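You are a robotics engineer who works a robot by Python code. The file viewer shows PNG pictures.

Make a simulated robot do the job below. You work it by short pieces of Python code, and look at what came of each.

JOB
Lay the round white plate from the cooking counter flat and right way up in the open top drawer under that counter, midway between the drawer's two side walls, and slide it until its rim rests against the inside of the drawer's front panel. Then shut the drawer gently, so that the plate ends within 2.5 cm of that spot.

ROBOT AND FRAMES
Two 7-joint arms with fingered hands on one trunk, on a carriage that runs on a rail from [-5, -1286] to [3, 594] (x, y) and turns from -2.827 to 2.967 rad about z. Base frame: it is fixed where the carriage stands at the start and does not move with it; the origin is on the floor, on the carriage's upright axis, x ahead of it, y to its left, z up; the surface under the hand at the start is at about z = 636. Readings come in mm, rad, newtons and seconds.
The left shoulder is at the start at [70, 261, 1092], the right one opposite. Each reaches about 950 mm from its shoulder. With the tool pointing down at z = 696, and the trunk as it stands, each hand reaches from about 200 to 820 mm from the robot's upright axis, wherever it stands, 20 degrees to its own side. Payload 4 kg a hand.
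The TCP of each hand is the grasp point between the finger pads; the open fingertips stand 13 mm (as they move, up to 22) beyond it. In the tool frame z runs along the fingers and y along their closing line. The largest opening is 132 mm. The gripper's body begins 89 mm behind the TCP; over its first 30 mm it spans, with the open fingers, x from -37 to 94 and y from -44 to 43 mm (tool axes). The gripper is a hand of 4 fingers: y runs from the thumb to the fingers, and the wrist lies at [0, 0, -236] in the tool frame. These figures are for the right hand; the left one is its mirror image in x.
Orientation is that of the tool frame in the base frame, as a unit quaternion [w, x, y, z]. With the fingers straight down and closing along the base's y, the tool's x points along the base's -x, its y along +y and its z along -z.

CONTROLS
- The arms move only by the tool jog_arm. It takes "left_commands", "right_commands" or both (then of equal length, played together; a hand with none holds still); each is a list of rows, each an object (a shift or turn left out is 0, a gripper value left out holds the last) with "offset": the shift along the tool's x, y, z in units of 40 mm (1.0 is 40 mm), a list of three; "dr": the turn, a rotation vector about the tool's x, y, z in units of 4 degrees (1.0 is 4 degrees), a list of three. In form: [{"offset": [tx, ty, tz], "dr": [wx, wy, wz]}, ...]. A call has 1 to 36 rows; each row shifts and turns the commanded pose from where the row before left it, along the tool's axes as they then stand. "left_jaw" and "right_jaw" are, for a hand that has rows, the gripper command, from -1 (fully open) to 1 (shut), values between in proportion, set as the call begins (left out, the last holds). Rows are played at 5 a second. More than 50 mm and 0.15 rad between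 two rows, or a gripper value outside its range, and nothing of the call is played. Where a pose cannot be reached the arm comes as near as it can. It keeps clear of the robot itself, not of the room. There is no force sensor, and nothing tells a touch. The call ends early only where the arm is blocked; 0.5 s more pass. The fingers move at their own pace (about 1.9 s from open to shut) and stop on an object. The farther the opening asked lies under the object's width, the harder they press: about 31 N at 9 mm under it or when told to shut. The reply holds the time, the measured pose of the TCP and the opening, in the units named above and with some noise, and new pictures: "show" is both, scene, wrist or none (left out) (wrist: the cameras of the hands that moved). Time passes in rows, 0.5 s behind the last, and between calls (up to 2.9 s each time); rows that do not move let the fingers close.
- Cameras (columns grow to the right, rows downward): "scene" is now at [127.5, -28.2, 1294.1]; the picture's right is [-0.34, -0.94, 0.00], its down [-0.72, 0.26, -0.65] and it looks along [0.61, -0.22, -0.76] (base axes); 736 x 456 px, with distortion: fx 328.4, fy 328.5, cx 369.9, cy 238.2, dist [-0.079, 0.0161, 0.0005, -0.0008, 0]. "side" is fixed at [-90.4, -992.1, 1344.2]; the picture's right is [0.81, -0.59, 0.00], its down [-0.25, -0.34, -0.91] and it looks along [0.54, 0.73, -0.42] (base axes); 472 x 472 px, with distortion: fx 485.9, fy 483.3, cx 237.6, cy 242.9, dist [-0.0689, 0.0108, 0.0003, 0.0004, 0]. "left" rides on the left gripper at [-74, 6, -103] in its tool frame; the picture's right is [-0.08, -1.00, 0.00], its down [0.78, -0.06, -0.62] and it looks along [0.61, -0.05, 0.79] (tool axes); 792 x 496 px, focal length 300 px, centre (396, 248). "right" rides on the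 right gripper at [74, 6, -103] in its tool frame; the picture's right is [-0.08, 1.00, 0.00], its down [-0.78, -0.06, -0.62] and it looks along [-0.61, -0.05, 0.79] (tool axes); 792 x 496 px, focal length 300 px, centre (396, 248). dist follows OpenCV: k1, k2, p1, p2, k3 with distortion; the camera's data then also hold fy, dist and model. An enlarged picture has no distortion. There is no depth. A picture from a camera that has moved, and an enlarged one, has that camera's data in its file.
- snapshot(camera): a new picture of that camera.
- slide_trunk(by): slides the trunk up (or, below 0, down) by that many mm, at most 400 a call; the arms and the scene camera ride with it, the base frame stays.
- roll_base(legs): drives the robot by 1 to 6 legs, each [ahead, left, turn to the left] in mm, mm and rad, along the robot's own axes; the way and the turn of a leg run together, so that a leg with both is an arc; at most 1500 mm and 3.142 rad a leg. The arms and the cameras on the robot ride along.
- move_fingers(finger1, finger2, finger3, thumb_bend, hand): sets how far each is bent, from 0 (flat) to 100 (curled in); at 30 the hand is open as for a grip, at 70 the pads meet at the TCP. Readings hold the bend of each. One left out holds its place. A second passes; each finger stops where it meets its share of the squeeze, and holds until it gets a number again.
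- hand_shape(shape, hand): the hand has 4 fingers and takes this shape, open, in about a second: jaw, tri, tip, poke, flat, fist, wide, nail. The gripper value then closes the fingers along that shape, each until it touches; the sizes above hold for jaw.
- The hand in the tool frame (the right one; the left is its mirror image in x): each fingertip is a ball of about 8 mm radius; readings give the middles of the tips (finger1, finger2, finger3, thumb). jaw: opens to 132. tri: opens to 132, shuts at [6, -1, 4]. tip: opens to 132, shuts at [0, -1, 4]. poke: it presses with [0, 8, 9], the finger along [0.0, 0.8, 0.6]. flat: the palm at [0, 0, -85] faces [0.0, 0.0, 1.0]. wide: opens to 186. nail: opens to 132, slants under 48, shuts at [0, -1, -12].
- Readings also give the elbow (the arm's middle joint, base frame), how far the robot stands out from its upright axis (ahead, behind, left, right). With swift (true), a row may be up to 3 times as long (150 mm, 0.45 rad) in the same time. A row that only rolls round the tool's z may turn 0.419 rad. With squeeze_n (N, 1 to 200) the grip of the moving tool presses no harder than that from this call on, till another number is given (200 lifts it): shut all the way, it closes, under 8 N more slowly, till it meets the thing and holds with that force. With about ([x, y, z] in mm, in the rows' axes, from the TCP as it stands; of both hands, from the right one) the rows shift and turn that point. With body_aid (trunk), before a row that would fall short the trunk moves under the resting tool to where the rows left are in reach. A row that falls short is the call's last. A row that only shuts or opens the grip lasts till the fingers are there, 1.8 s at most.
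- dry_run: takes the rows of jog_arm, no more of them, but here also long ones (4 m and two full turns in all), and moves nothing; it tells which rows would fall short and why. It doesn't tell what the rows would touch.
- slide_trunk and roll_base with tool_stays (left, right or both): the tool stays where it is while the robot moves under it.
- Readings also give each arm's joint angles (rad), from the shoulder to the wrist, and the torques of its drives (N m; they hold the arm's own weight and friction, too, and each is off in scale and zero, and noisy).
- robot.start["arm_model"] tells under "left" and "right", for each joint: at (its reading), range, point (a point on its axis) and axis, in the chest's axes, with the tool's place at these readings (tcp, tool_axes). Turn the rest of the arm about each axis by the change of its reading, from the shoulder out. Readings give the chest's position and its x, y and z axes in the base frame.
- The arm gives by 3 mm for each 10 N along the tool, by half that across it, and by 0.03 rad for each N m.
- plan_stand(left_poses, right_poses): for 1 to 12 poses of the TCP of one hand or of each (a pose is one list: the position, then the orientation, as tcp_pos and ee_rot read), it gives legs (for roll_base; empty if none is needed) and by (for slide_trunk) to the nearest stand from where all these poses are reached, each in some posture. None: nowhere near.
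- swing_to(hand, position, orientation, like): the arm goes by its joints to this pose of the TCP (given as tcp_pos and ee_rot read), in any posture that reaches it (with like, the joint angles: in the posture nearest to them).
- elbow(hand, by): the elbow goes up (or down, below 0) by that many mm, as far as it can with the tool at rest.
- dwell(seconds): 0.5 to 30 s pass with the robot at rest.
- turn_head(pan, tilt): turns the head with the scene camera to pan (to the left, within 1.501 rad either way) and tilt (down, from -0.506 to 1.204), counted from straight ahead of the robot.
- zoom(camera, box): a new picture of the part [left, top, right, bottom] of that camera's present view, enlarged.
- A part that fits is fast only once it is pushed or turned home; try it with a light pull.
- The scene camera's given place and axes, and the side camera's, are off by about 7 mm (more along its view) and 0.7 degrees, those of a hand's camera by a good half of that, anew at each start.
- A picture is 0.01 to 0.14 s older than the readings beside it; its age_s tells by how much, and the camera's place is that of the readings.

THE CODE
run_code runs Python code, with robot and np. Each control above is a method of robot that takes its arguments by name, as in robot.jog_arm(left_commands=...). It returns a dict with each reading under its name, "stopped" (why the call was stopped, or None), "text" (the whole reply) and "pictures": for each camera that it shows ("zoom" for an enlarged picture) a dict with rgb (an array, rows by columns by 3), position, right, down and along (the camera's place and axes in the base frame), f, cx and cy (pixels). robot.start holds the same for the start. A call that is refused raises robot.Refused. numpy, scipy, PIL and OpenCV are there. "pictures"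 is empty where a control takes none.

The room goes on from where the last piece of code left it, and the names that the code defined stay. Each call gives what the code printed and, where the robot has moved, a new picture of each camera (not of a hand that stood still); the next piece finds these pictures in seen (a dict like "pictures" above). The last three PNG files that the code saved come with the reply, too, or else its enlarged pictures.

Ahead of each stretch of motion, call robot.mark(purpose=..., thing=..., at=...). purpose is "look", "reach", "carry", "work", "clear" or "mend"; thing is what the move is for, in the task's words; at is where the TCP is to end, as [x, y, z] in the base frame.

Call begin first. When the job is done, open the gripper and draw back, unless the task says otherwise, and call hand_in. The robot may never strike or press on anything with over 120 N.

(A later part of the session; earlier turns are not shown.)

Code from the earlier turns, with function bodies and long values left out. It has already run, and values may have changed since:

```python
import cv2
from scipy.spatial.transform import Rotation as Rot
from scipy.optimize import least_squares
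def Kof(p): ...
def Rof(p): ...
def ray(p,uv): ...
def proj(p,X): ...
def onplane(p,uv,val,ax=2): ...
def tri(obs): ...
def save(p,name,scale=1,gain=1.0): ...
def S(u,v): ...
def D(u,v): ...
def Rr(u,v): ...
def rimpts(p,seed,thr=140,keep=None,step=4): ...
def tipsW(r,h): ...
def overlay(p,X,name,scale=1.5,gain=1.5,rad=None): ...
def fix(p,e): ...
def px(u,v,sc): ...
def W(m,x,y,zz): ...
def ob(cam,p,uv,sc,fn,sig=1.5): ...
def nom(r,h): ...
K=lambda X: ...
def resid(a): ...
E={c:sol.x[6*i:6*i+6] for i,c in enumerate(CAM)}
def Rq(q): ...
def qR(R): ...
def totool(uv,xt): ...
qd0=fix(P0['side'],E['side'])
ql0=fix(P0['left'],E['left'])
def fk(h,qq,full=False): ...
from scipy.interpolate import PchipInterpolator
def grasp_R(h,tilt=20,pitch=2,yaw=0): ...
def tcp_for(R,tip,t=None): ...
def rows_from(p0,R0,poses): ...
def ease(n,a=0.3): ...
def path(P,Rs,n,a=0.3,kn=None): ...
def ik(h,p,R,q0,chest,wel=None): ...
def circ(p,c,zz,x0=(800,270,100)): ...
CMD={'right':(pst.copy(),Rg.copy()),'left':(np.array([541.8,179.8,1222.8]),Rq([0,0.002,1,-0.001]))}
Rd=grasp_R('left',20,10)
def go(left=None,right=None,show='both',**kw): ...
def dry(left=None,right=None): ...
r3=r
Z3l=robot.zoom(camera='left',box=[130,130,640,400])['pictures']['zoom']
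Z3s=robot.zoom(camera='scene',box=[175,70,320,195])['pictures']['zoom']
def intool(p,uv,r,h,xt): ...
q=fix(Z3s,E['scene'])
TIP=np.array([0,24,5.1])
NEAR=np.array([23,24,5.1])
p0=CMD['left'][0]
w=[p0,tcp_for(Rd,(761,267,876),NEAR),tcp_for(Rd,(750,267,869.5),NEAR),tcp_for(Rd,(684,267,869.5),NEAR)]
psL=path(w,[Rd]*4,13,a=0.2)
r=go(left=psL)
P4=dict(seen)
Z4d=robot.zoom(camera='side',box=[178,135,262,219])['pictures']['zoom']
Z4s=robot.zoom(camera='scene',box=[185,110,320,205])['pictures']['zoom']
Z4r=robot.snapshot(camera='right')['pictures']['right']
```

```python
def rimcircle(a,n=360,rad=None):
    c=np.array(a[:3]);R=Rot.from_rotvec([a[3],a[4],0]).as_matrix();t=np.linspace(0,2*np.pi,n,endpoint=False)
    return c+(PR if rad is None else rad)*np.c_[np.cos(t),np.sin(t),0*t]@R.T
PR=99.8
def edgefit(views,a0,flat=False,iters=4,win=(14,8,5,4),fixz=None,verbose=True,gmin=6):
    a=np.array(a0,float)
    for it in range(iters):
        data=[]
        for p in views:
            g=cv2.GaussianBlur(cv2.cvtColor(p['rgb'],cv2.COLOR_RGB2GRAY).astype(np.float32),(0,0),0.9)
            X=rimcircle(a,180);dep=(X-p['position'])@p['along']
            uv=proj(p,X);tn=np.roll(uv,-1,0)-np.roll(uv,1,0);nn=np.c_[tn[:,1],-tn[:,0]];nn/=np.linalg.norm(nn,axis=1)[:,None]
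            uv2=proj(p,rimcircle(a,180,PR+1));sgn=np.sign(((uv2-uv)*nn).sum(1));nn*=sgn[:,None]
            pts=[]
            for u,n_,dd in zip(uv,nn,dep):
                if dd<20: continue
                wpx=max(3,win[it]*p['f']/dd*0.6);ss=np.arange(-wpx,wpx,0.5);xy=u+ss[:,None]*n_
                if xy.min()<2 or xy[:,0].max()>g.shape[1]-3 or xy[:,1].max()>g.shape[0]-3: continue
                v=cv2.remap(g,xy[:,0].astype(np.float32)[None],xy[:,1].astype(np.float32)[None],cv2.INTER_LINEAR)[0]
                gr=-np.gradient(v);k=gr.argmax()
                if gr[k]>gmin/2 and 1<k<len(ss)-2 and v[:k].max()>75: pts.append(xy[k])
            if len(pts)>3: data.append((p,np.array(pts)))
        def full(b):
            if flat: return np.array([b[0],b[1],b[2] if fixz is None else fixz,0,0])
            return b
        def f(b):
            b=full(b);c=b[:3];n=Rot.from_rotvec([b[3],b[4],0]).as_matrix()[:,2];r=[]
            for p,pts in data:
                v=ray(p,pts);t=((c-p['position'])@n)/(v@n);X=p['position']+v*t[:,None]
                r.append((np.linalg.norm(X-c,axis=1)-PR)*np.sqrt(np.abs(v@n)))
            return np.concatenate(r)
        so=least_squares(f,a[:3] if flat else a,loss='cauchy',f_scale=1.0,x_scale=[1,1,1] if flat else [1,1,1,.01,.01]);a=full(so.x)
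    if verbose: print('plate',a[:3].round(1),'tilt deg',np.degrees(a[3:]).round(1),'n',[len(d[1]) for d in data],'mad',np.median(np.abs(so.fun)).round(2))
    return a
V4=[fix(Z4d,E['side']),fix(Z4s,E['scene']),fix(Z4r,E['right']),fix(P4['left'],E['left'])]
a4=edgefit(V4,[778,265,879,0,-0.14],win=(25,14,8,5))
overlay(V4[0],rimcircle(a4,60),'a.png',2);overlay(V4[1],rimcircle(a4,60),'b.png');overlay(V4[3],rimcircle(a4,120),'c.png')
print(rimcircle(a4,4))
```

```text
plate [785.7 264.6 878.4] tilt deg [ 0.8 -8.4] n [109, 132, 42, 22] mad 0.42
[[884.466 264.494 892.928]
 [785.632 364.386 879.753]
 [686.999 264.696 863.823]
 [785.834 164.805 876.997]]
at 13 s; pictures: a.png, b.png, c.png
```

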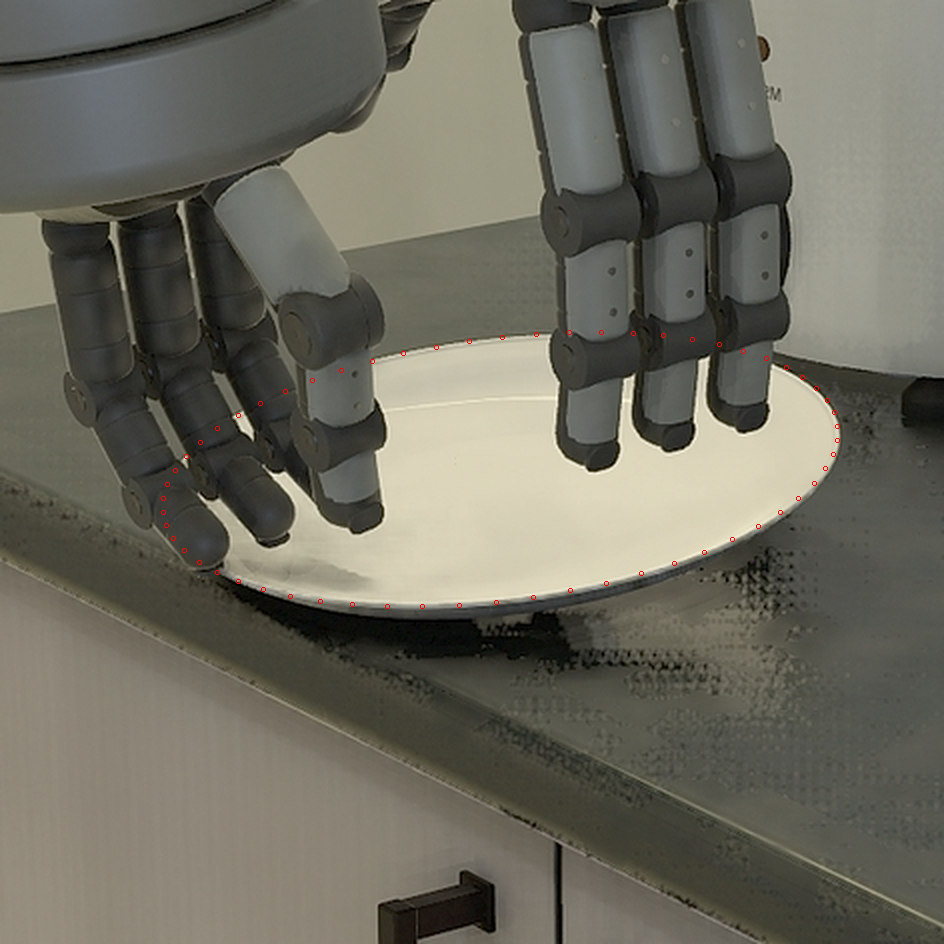

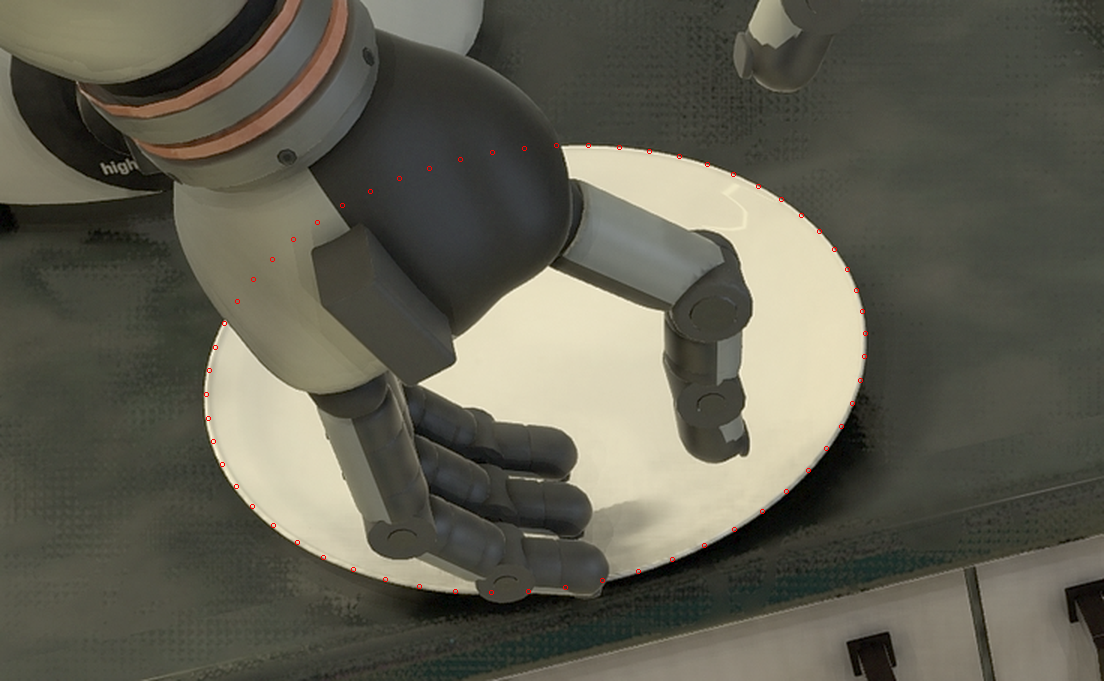

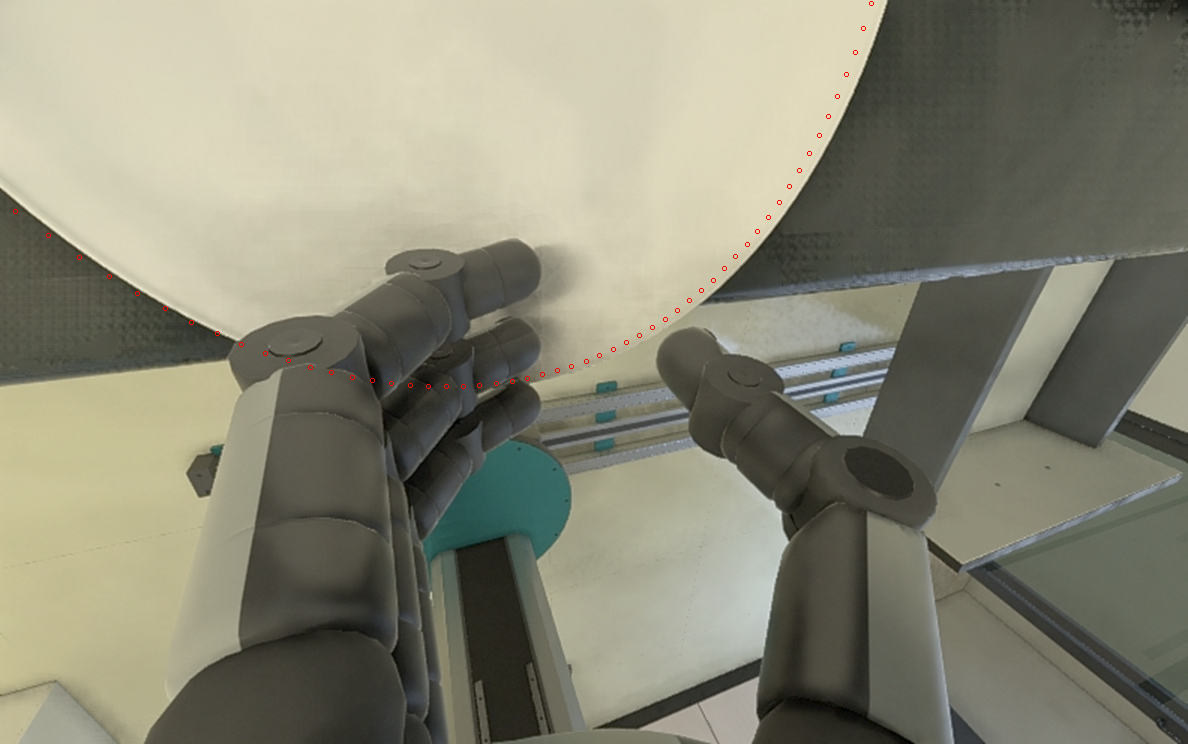

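```python
def tpath(keys_,n):
    kn=np.array([k[0] for k in keys_],float);P=np.array([k[1] for k in keys_],float)
    R0=keys_[0][2];rv=np.array([Rot.from_matrix(k[2]@R0.T).as_rotvec() for k in keys_])
    kk=np.r_[kn[0]-1,kn,kn[-1]+1];A=np.c_[P,rv];A=np.r_[A[:1],A,A[-1:]]
    v=PchipInterpolator(kk,A)(np.arange(1,n+1))
    return [(x[:3],Rot.from_rotvec(x[3:]).as_matrix()@R0) for x in v]
RG={'left':grasp_R('left',20,5,5),'right':grasp_R('right',20,5,-5)}
SG={'left':1,'right':-1}
def hold(h,c,rc,zz): return tcp_for(RG[h],(c[0],c[1]+SG[h]*rc,zz))
for h in RG: print(h,(np.array([[23,24,5.1],[0,24,5.1],[-23,24,5.1],[0,-26,2]])@RG[h].T-RG[h]@TIP).round(1).tolist())
cpl=np.array([787,265.])
pL,RL=CMD['left'];pR,RR_=CMD['right']
psL=tpath([(0,pL,RL),(5,pL+(2,0,10),RL),(8,pL+(14,10,30),RL),(14,hold('left',cpl+(-6,0),116,893),RG['left']),(18,hold('left',cpl,120,868),RG['left'])],18)
psR=tpath([(0,pR,RR_),(3,pR+(1,0,-6),RR_),(10,hold('right',cpl+(-62,0),135,905),RG['right']),(15,hold('right',cpl+(-6,0),122,880),RG['right']),(18,hold('right',cpl,120,868),RG['right'])],18)
for (a,Ra),(b,Rb) in zip(psL,psR): print((a+Ra@TIP).round(0),(b+Rb@TIP).round(0),'camR',(b+Rb@[94,6,-110]).round(0),(b+Rb@[70,6,-140]).round(0))
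dry(psL,psR)
dry(psL+[(hold('left',cpl,95,863),RG['left'])],psR+[(hold('right',cpl,95,863),RG['right'])])
for h in RG: print(ik(h,hold(h,cpl,95,863),RG[h],np.array([1.64,0.1,-1.7,0.4,-1.15,1.3,-1.2]),np.array([1,266.8,1096])))
```

```text
left [[-22.8, -2.0, -2.0], [0.0, 0.0, 0.0], [22.8, 2.0, 2.0], [2.3, -45.9, 19.9]]
right [[22.8, -2.0, 2.0], [0.0, 0.0, 0.0], [-22.8, 2.0, -2.0], [2.3, 45.9, 19.9]]
[707. 267. 874.] [680.  88. 980.] camR [ 770.   66. 1098.] [ 745.   56. 1125.]
[707. 267. 875.] [680.  88. 978.] camR [ 770.   66. 1096.] [ 745.   56. 1123.]
[707. 267. 878.] [681.  88. 975.] camR [ 771.   66. 1093.] [ 746.   56. 1120.]
[708. 267. 880.] [683.  90. 970.] camR [ 772.   67. 1088.] [ 747.   57. 1115.]
[709. 267. 883.] [687.  95. 961.] camR [ 775.   71. 1079.] [ 750.   61. 1106.]
[711. 268. 890.] [693. 102. 949.] camR [ 779.   77. 1069.] [ 753.   67. 1096.]
[715. 272. 899.] [700. 110. 937.] camR [ 785.   83. 1057.] [ 758.   74. 1084.]
[721. 277. 903.] [708. 118. 924.] camR [ 791.   90. 1046.] [ 764.   81. 1072.]
[729. 288. 903.] [716. 125. 913.] camR [ 798.   96. 1035.] [ 771.   88. 1061.]
[740. 308. 902.] [725. 130. 905.] camR [ 806.  100. 1027.] [ 779.   92. 1053.]
[753. 332. 900.] [736. 133. 899.] camR [ 817.  104. 1021.] [ 790.   96. 1047.]
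[766. 355. 898.] [749. 137. 894.] camR [ 831.  107. 1016.] [ 803.   99. 1042.]
[776. 373. 896.] [763. 139. 889.] camR [ 844.  110. 1011.] [ 817.  102. 1037.]
[781. 381. 893.] [774. 142. 884.] camR [ 856.  112. 1006.] [ 829.  104. 1032.]
[783. 383. 888.] [781. 143. 880.] camR [ 862.  113. 1002.] [ 835.  105. 1028.]
[785. 384. 879.] [784. 144. 875.] camR [865. 114. 997.] [ 838.  106. 1023.]
[787. 385. 871.] [786. 145. 870.] camR [868. 115. 992.] [ 840.  107. 1018.]
[787. 385. 868.] [787. 145. 868.] camR [868. 115. 990.] [ 841.  107. 1016.]
every row is in reach
left fingertips at the last pose, as now bent (base frame): [[810.0, 387.0, 871.0], [787.0, 385.0, 869.0], [765.0, 383.0, 867.0], [790.0, 339.0, 888.0]]
right fingertips at the last pose, as now bent (base frame): [[807.0, 96.0, 853.0], [784.0, 98.0, 851.0], [762.0, 100.0, 849.0], [792.0, 237.0, 903.0]]
every row is in reach
left fingertips at the last pose, as now bent (base frame): [[810.0, 362.0, 866.0], [787.0, 360.0, 864.0], [765.0, 358.0, 862.0], [790.0, 314.0, 883.0]]
right fingertips at the last pose, as now bent (base frame): [[807.0, 121.0, 848.0], [784.0, 123.0, 846.0], [762.0, 125.0, 844.0], [792.0, 262.0, 898.0]]
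(array([ 1.562,  0.061, -1.705,  0.283, -1.129,  1.345, -1.323]), np.float64(0.0017061566693172391))
(array([ 1.562,  0.071, -1.705,  0.293, -1.13 ,  1.344, -1.323]), np.float64(0.001530877435075203))
at 13 s; pictures: scene, side
```

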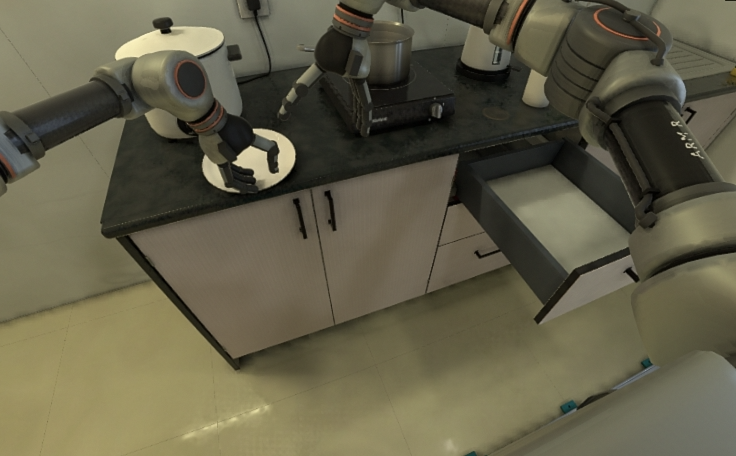

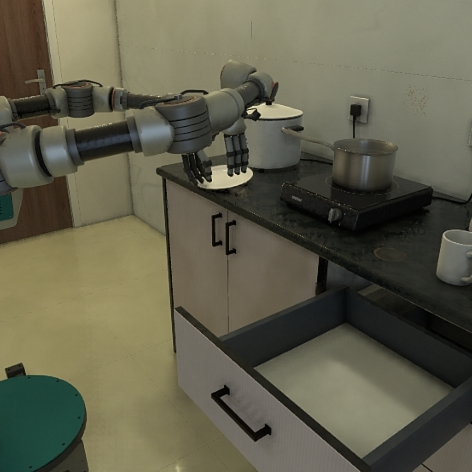

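```python
robot.mark(purpose='reach',thing='round white plate',at=psL[-1][0].round(0).tolist())
r=go(psL,psR,right_jaw=0.5)
r5=r;P5=dict(seen) if False else r['pictures']
```

```text
left tcp [787.9, 364.0, 883.3] err [ 0.2 -0.2  2.3] [ 0.18  0.15 -0.18] 
  tips [[809.5, 386.6, 872.3], [787.1, 384.6, 870.7], [764.4, 383.7, 869.0], [789.2, 338.9, 890.3]] 
  tool [[-22.4, 23.9, 5.2], [0.1, 23.7, 4.9], [22.9, 24.5, 4.4], [0.2, -26.0, 1.9]] [60.0, 60.0, 60.0, 60.0] 
  q [1.573, 0.134, -1.693, 0.354, -1.143, 1.351, -1.321] tau [27.59, -1.42, 3.59, -1.0, 0.91, -0.16, 0.29] elbow [447.1, 548.9, 1094.6]
right tcp [788.6, 165.2, 882.1] err [ 0.9 -0.6  1.1] [0.07 0.16 0.07] 
  tips [[810.6, 142.5, 871.9], [787.9, 143.9, 869.1], [765.1, 146.6, 866.0], [790.5, 190.1, 888.4]] 
  tool [[22.9, 23.6, 4.3], [0.0, 24.5, 4.9], [-23.1, 24.2, 6.3], [0.3, -25.6, 2.6]] [60.0, 60.0, 60.0, 60.0] 
  q [1.562, 0.119, -1.656, 0.328, -1.175, 1.36, -1.335] tau [25.71, 0.45, 4.94, -0.36, 1.06, -0.26, 0.14] elbow [445.2, -9.7, 1093.2]
t 18.8 stopped None chest [2.5, 267.0, 1097.2]
at 19 s; pictures: scene, right, left, side
```

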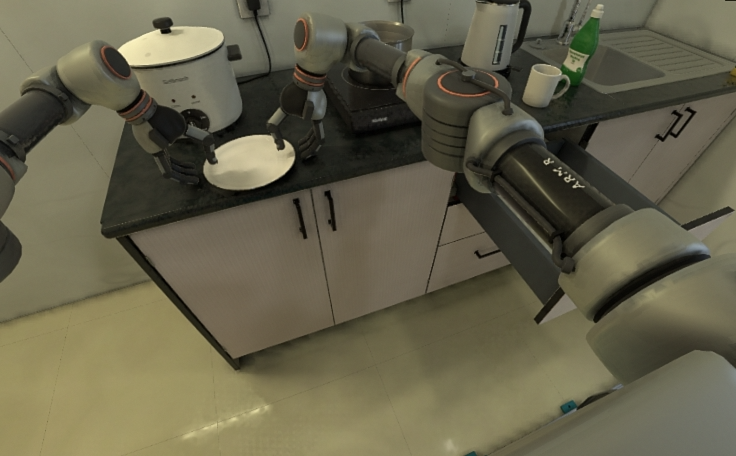

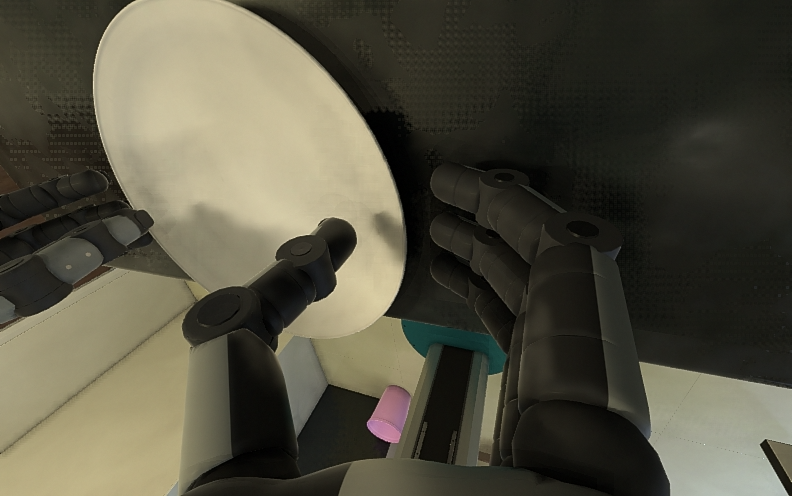

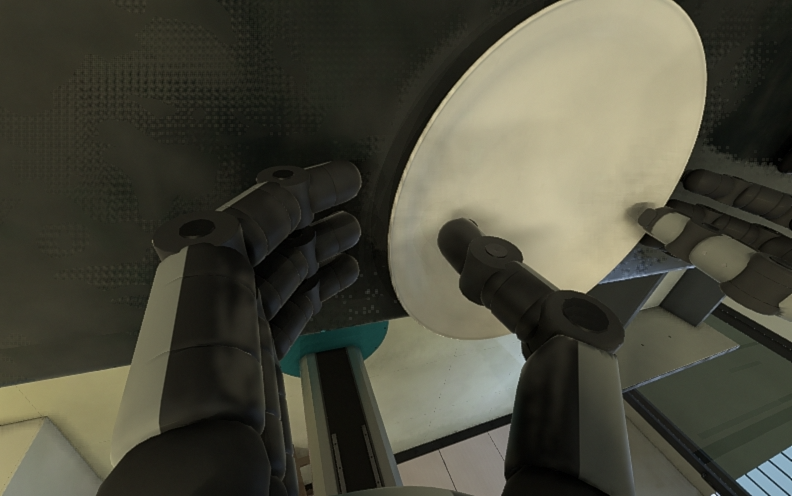

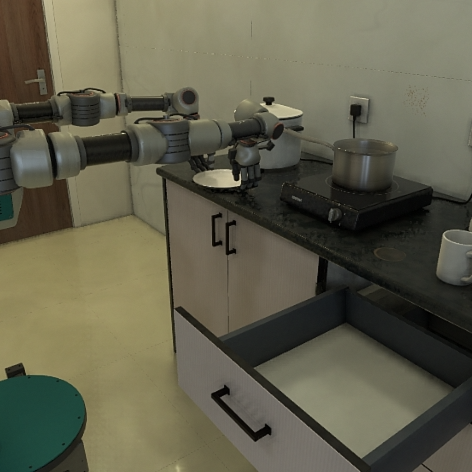

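```python
def avg(n=6):
    rs=[robot.snapshot(camera='side') for _ in range(n)];o={}
    for h in('left','right'):
        if h+'_tcp_pos' in rs[0]:
            A=np.array([x[h+'_tcp_pos'] for x in rs]);o[h]=A.mean(0);print(h,'mean',A.mean(0).round(1),'sd',A.std(0).round(2),'err',(A.mean(0)-CMD[h][0]).round(1))
    return o,rs[-1]
o,rr=avg();print(list(rr.keys()))
Z5d=robot.zoom(camera='side',box=[183,135,267,219])['pictures']['zoom']
Z5s=robot.zoom(camera='scene',box=[155,105,335,215])['pictures']['zoom']
V5=[fix(Z5d,E['side']),fix(Z5s,E['scene']),fix(P5['right'],E['right']),fix(P5['left'],E['left'])]
a5=edgefit(V5,[788,265,871.5,0,0])
edgefit(V5[2:],a5,flat=True)
for v in V5: edgefit([v],a5,flat=True,fixz=871.5)
for v in V5[1:]: edgefit([v],a5,flat=True)
tp=np.r_[tipsW(r5,'left'),tipsW(r5,'right')]
overlay(V5[1],tp,'a.png',1.5,1.8,rad=8);overlay(V5[2],tp,'b.png',1.5,2.0,rad=8);overlay(V5[3],tp,'c.png',1.5,2.0,rad=8)
```

```text
['stopped', 'text', 'taken', 'pictures']
plate [788.5 264.6 872. ] tilt deg [-0.2 -0.3] n [116, 163, 93, 104] mad 0.48
plate [789.7 262.6 871.4] tilt deg [0. 0.] n [132, 104] mad 0.3
plate [789.2 266.2 871.5] tilt deg [0. 0.] n [118] mad 0.23
plate [789.1 265.7 871.5] tilt deg [0. 0.] n [163] mad 0.53
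plate [790.1 262.2 871.5] tilt deg [0. 0.] n [132] mad 0.35
plate [789.1 263.  871.5] tilt deg [0. 0.] n [105] mad 0.17
plate [784.7 265.4 874.6] tilt deg [0. 0.] n [163] mad 0.2
plate [790.2 262.1 871.7] tilt deg [0. 0.] n [131] mad 0.31
plate [789.  263.1 871.6] tilt deg [0. 0.] n [105] mad 0.14
at 19 s; pictures: a.png, b.png, c.png
```

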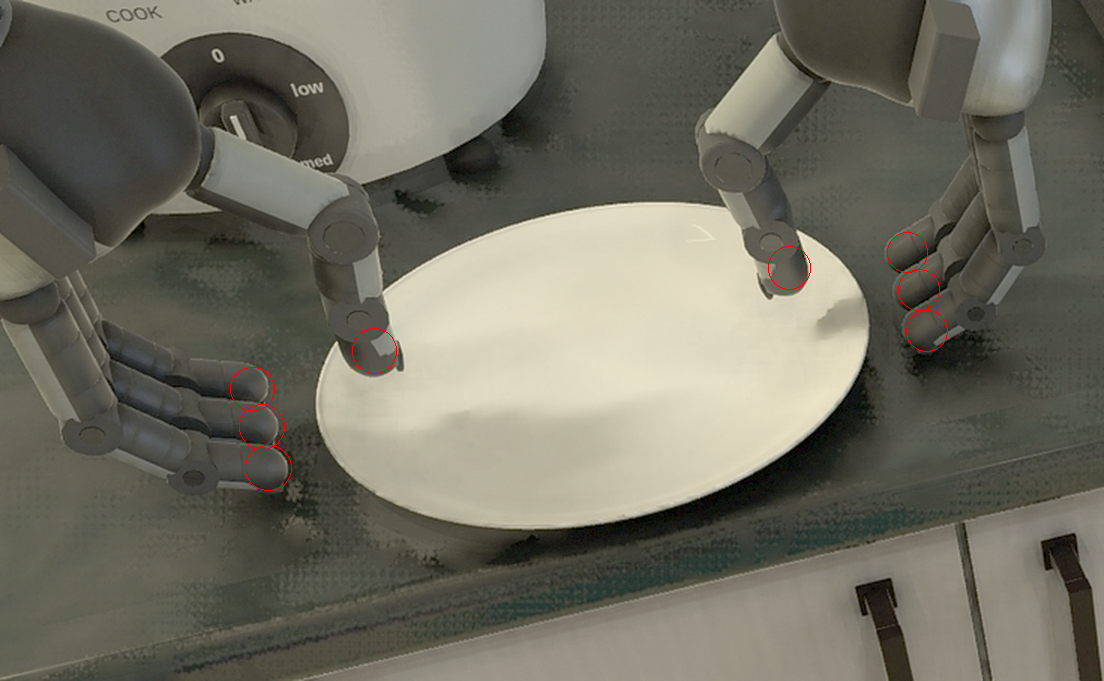

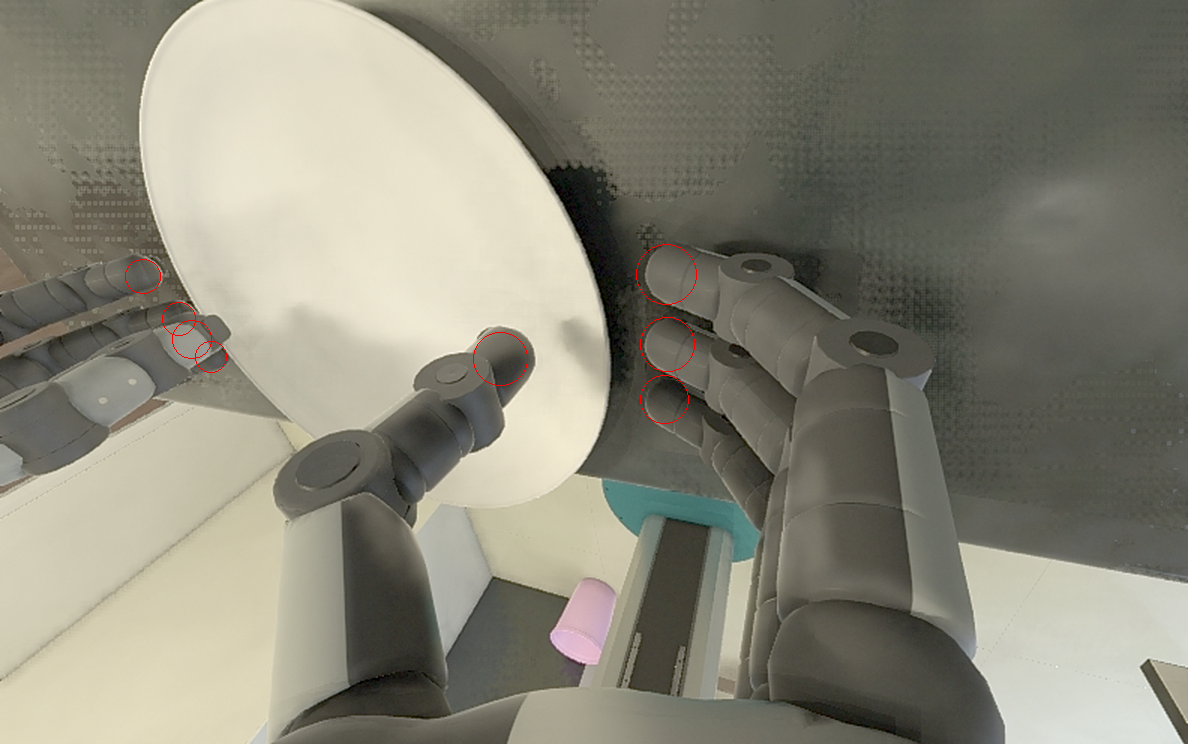

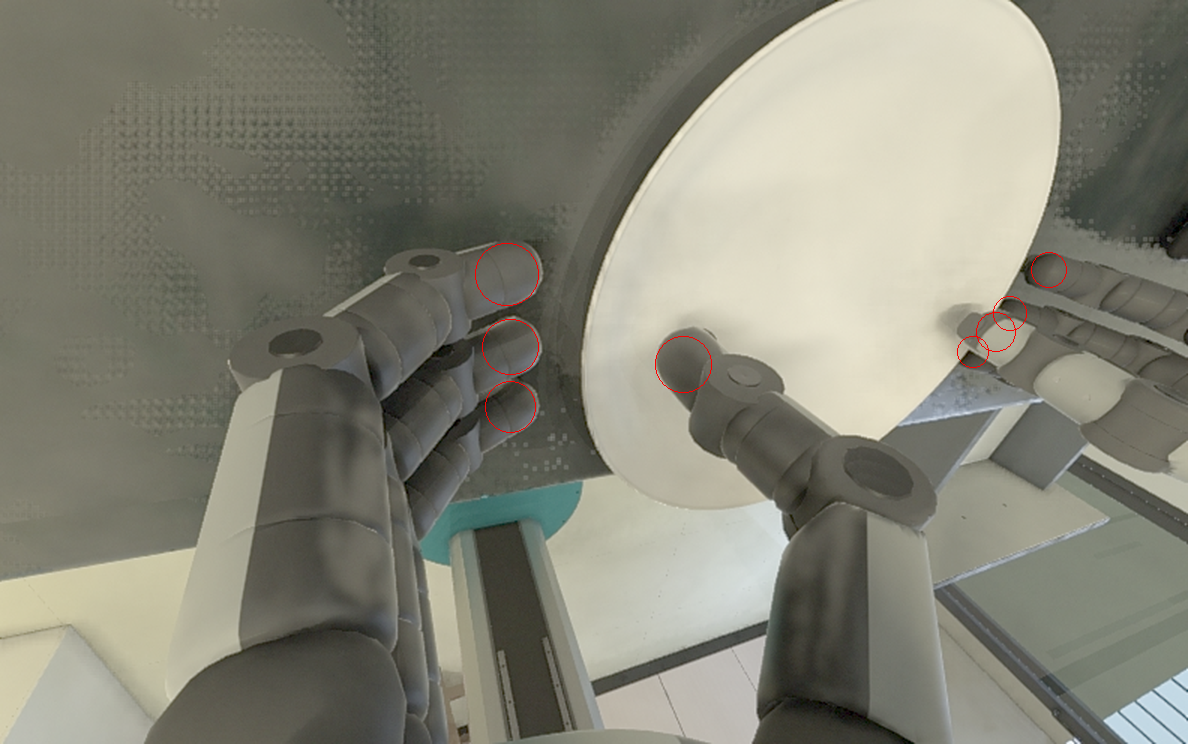

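```python
def rebase(r,k=1.0):
    for h in('left','right'):
        CMD[h]=(CMD[h][0]+k*(np.array(r[h+'_tcp_pos'])-CMD[h][0]),CMD[h][1])
rebase(r5,0.9)
cpl=np.array([789,262.8])
PS={h:tpath([(0,*CMD[h]),(3,hold(h,cpl,113,863.3),RG[h]),(5,hold(h,cpl,105,862.8),RG[h]),(10,hold(h,cpl,96,862.8),RG[h])],10) for h in RG}
robot.mark(purpose='reach',thing='round white plate',at=PS['left'][-1][0].round(0).tolist())
r=go(PS['left'],PS['right'])
r6=r;P6=r['pictures']
Z6d=robot.zoom(camera='side',box=[183,135,267,219])['pictures']['zoom']
Z6s=robot.zoom(camera='scene',box=[165,105,335,215])['pictures']['zoom']
V6=[fix(Z6d,E['side']),fix(Z6s,E['scene']),fix(P6['right'],E['right']),fix(P6['left'],E['left'])]
a6=edgefit(V6,[789,263,877,0,0],win=(20,10,6,4));edgefit(V6[2:],a6)
save(Z6d,'a.png',2,1.7);save(Z6s,'b.png',1.5,1.7)
```

```text
left tcp [790.1, 338.9, 873.6] err [ 0.4  0.9 -2.2] [ 0.29  0.06 -0.04] 
  tips [[812.1, 363.7, 862.0], [788.6, 361.4, 859.1], [766.6, 358.5, 859.3], [791.5, 313.8, 880.5]] 
  tool [[-23.0, 26.1, 5.1], [0.8, 26.1, 6.0], [22.9, 24.5, 4.4], [0.2, -26.0, 1.9]] [59.0, 59.0, 60.0, 60.0] 
  q [1.555, 0.054, -1.696, 0.26, -1.14, 1.349, -1.335] tau [28.22, -2.59, 3.68, -0.57, 1.46, -0.22, 0.22] elbow [446.1, 515.7, 1088.3]
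right tcp [790.8, 188.7, 873.2] err [ 1.1  1.1 -2.6] [-0.18  0.06  0.04] 
  tips [[812.9, 164.6, 861.7], [789.6, 166.8, 860.5], [767.8, 169.4, 858.3], [792.7, 213.6, 879.4]] 
  tool [[23.0, 25.4, 5.2], [-0.4, 24.9, 4.5], [-22.5, 24.4, 5.0], [0.3, -25.6, 2.6]] [60.0, 59.0, 60.0, 60.0] 
  q [1.548, 0.042, -1.658, 0.232, -1.171, 1.36, -1.356] tau [26.29, -0.71, 4.9, -0.24, 1.48, -0.35, 0.14] elbow [443.2, 19.3, 1086.9]
t 21.3 stopped None chest [2.0, 267.5, 1098.9]
plate [788.6 264.9 871.9] tilt deg [-0.2 -0.4] n [104, 163, 80, 75] mad 0.36
plate [790.2 262.1 871.6] tilt deg [0.4 0.2] n [110, 94] mad 0.45
at 21 s; pictures: scene, right, left, side, a.png, b.png
```

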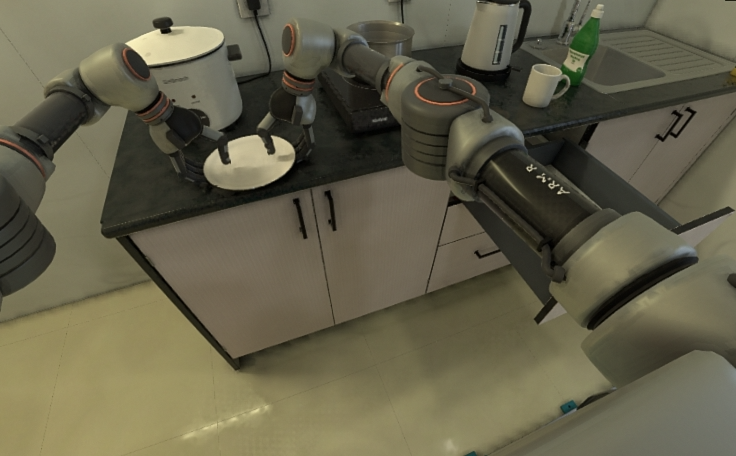

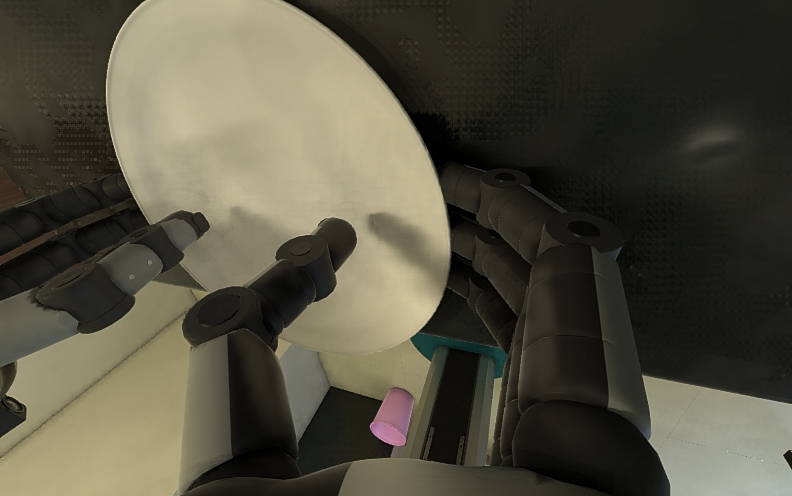

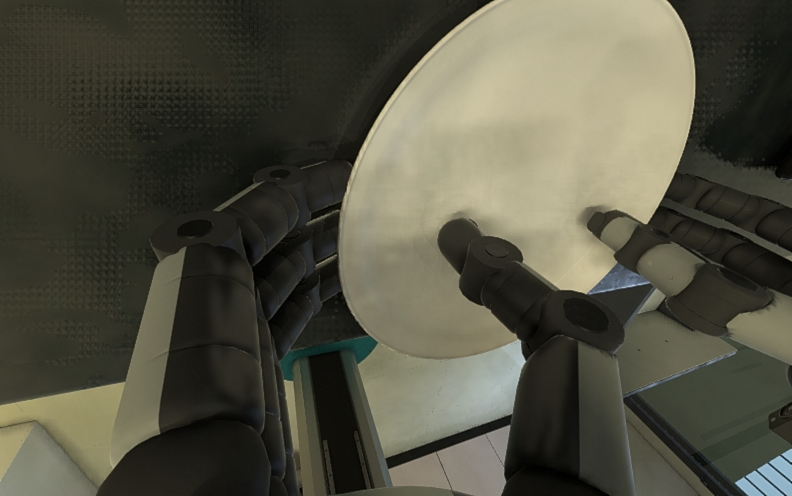

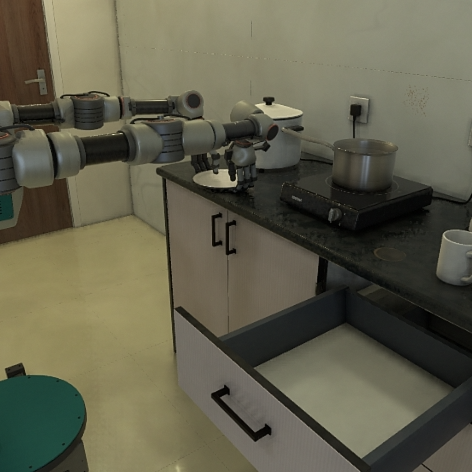

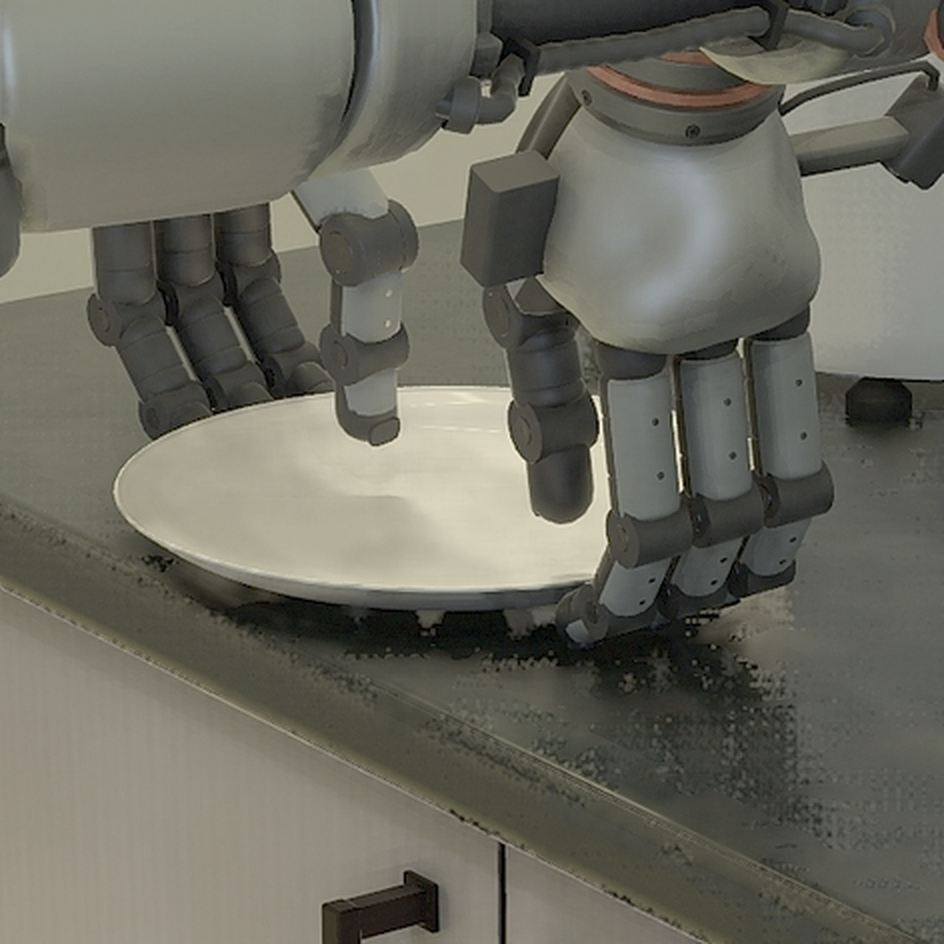

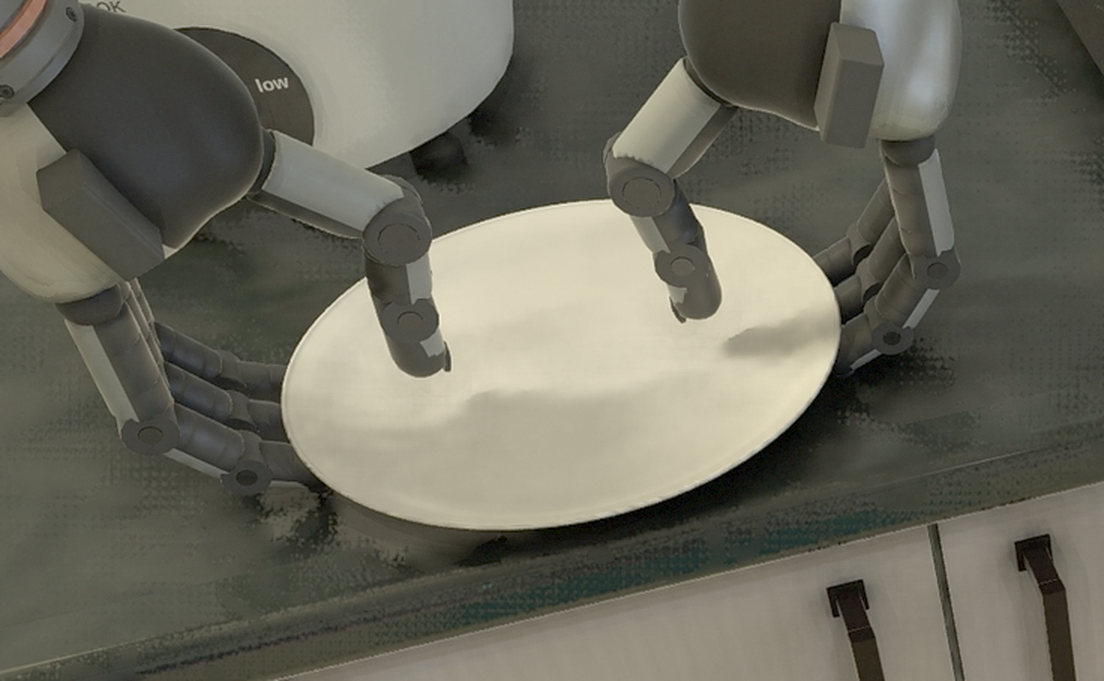

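```python
PS={h:tpath([(0,*CMD[h]),(3,hold(h,cpl,90.5,864),RG[h]),(6,hold(h,cpl+(-4,0),90,874),RG[h]),(10,hold(h,cpl+(-28,0),90,890),RG[h])],10) for h in RG}
robot.mark(purpose='carry',thing='round white plate',at=PS['left'][-1][0].round(0).tolist())
r=go(PS['left'],PS['right'])
r7=r;P7=r['pictures']
Z7d=robot.zoom(camera='side',box=[175,125,259,209])['pictures']['zoom']
Z7s=robot.zoom(camera='scene',box=[155,100,335,215])['pictures']['zoom']
V7=[fix(Z7d,E['side']),fix(Z7s,E['scene']),fix(P7['right'],E['right']),fix(P7['left'],E['left'])]
a7=edgefit(V7,[761,263,900,0,0],win=(20,10,6,4));edgefit(V7[2:],a7)
save(Z7d,'a.png',2,1.7);save(Z7s,'b.png',1.5,1.7)
```

```text
left tcp [762.6, 331.3, 900.3] err [ 0.9 -0.7 -2.7] [ 0.19  0.02 -0.27] 
  tips [[784.3, 354.6, 888.7], [761.8, 352.8, 887.6], [738.9, 350.4, 885.1], [763.9, 306.2, 907.3]] 
  tool [[-22.4, 24.8, 5.5], [0.1, 24.5, 4.7], [23.3, 24.2, 5.3], [0.2, -26.0, 1.9]] [60.0, 60.0, 60.0, 60.0] 
  q [1.614, 0.195, -1.691, 0.597, -1.18, 1.311, -1.14] tau [27.42, -3.53, 6.74, -0.87, 1.56, -0.24, 0.21] elbow [444.7, 569.4, 1111.2]
right tcp [761.0, 194.2, 900.5] err [-0.7  0.6 -2.5] [ 0.06 -0.07  0.03] 
  tips [[783.1, 170.1, 889.0], [760.8, 173.2, 888.2], [737.2, 175.7, 885.5], [762.9, 219.1, 906.8]] 
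  tool [[23.0, 25.4, 5.2], [0.5, 23.9, 4.5], [-23.3, 23.7, 5.2], [0.3, -25.6, 2.6]] [60.0, 60.0, 61.0, 60.0] 
  q [1.604, 0.204, -1.655, 0.606, -1.213, 1.319, -1.141] tau [26.64, -1.34, 8.59, -0.47, 1.7, -0.43, 0.02] elbow [440.3, -39.2, 1109.9]
t 23.8 stopped None chest [2.3, 267.4, 1099.0]
plate [759.8 264.7 904.4] tilt deg [ 0.2 -1.3] n [103, 163, 30, 87] mad 0.41
plate [762.1 261.6 903.1] tilt deg [ 0.2 -0.4] n [106, 86] mad 0.4
at 24 s; pictures: scene, right, left, side, a.png, b.png
```

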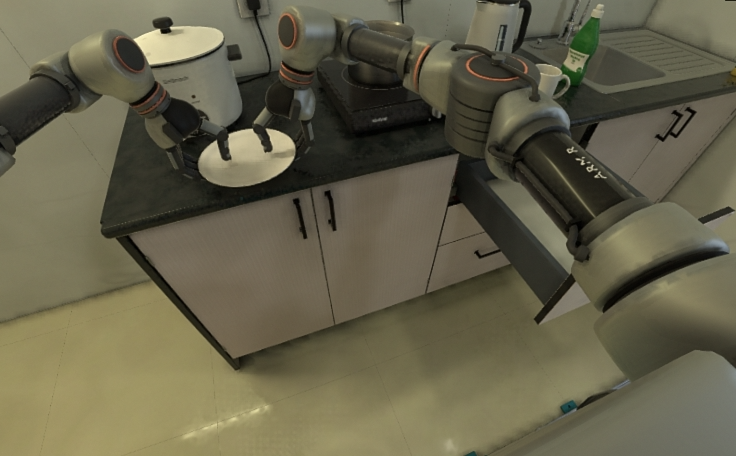

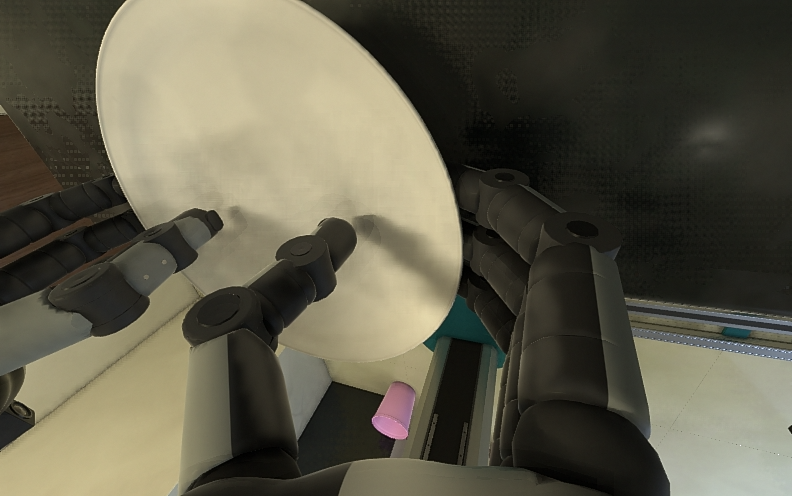

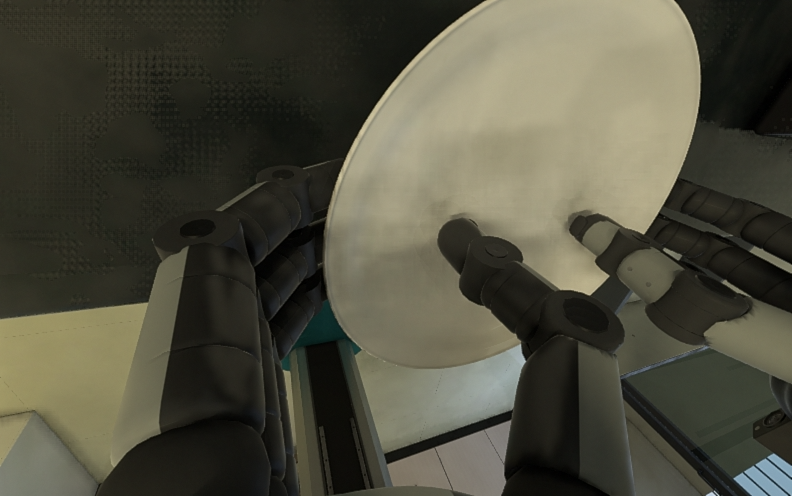

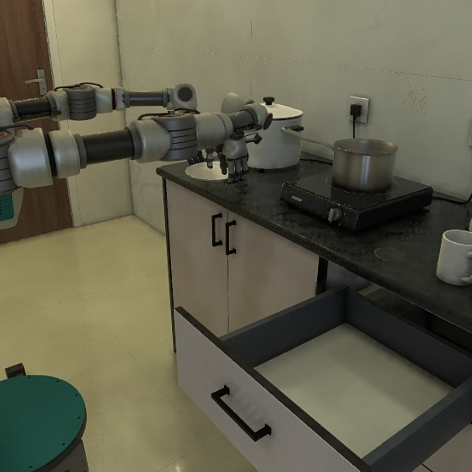

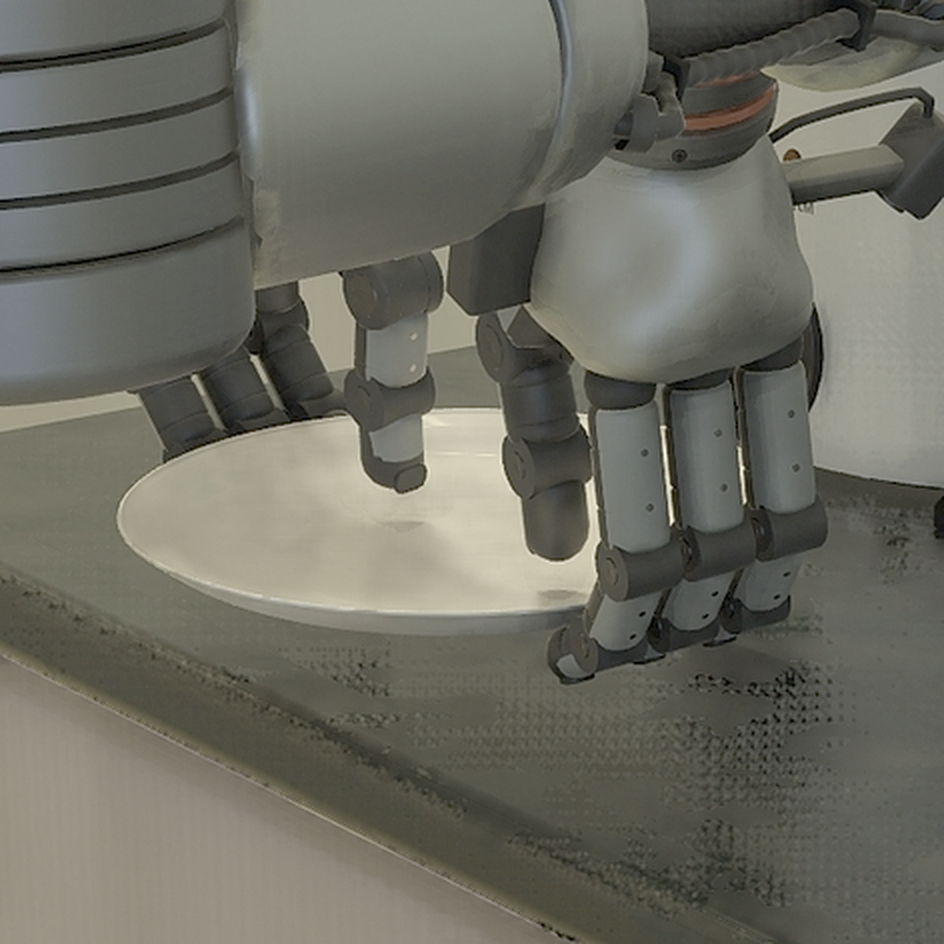

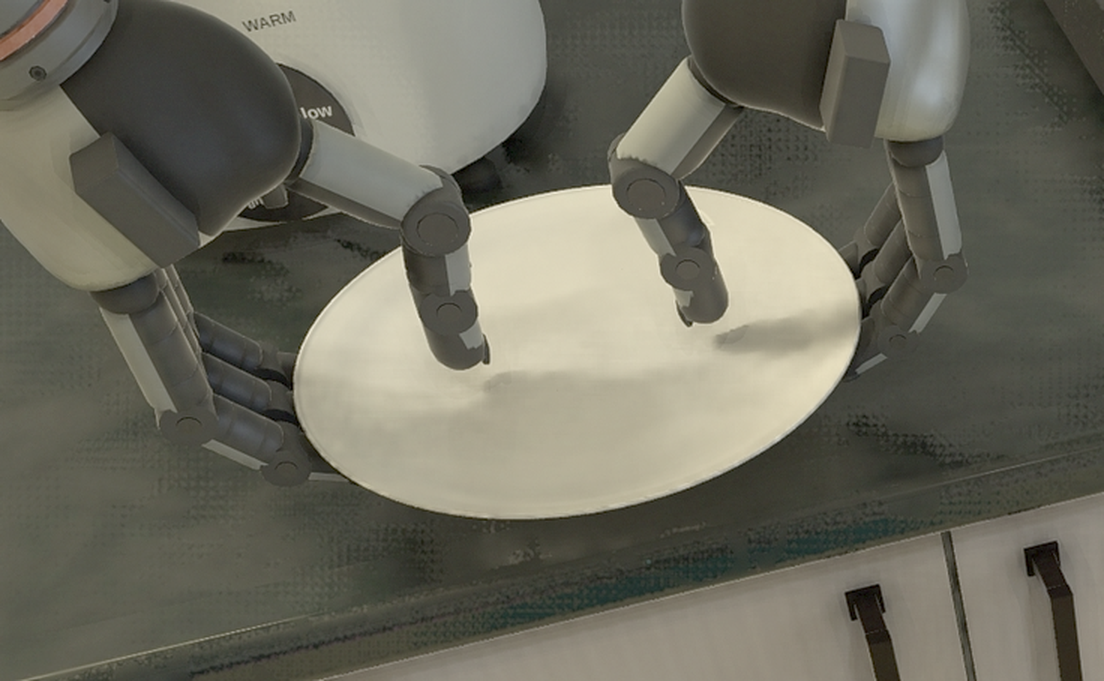

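```python
print('trunk front-bottom corner (right side)',tri([(ql0,(405,318)),(qd0,(57,268))]))
for xx in(130,150,170): print(xx,onplane(ql0,[(268,313),(405,317)],xx,0).round(0).tolist())
cb=np.array([560,262.8])
def both(keys_,n): return {h:tpath([(0,*CMD[h])]+[(k,hold(h,c,rc,zz),RG[h]) for k,c,rc,zz in keys_],n) for h in RG}
PS=both([(11,cb,90,895)],11)
print([round(p[0]) for p,_ in PS['left']])
dry(PS['left'],PS['right'])
T=both([(8,cb,90,895),(18,cb,90,650),(26,(418,262.8),96,648)],26);dry(T['left'],T['right'])
```

```text
trunk front-bottom corner (right side) (array([ 116.709, -137.848,  919.938]), array([1.7, 1.7]))
130 [[130.0, 137.0, 938.0], [130.0, -135.0, 930.0]]
150 [[150.0, 128.0, 954.0], [150.0, -133.0, 946.0]]
170 [[170.0, 119.0, 969.0], [170.0, -131.0, 963.0]]
[757, 744, 725, 701, 675, 648, 621, 597, 578, 565, 561]
every row is in reach
left fingertips at the last pose, as now bent (base frame): [[583.0, 356.0, 895.0], [560.0, 354.0, 893.0], [538.0, 351.0, 892.0], [563.0, 306.0, 912.0]]
right fingertips at the last pose, as now bent (base frame): [[582.0, 170.0, 896.0], [559.0, 173.0, 894.0], [536.0, 175.0, 892.0], [562.0, 219.0, 913.0]]
every row is in reach
left fingertips at the last pose, as now bent (base frame): [[442.0, 362.0, 648.0], [419.0, 360.0, 646.0], [396.0, 357.0, 645.0], [421.0, 313.0, 666.0]]
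right fingertips at the last pose, as now bent (base frame): [[440.0, 164.0, 649.0], [417.0, 167.0, 647.0], [395.0, 169.0, 645.0], [420.0, 213.0, 666.0]]
at 24 s; pictures: scene, side
```

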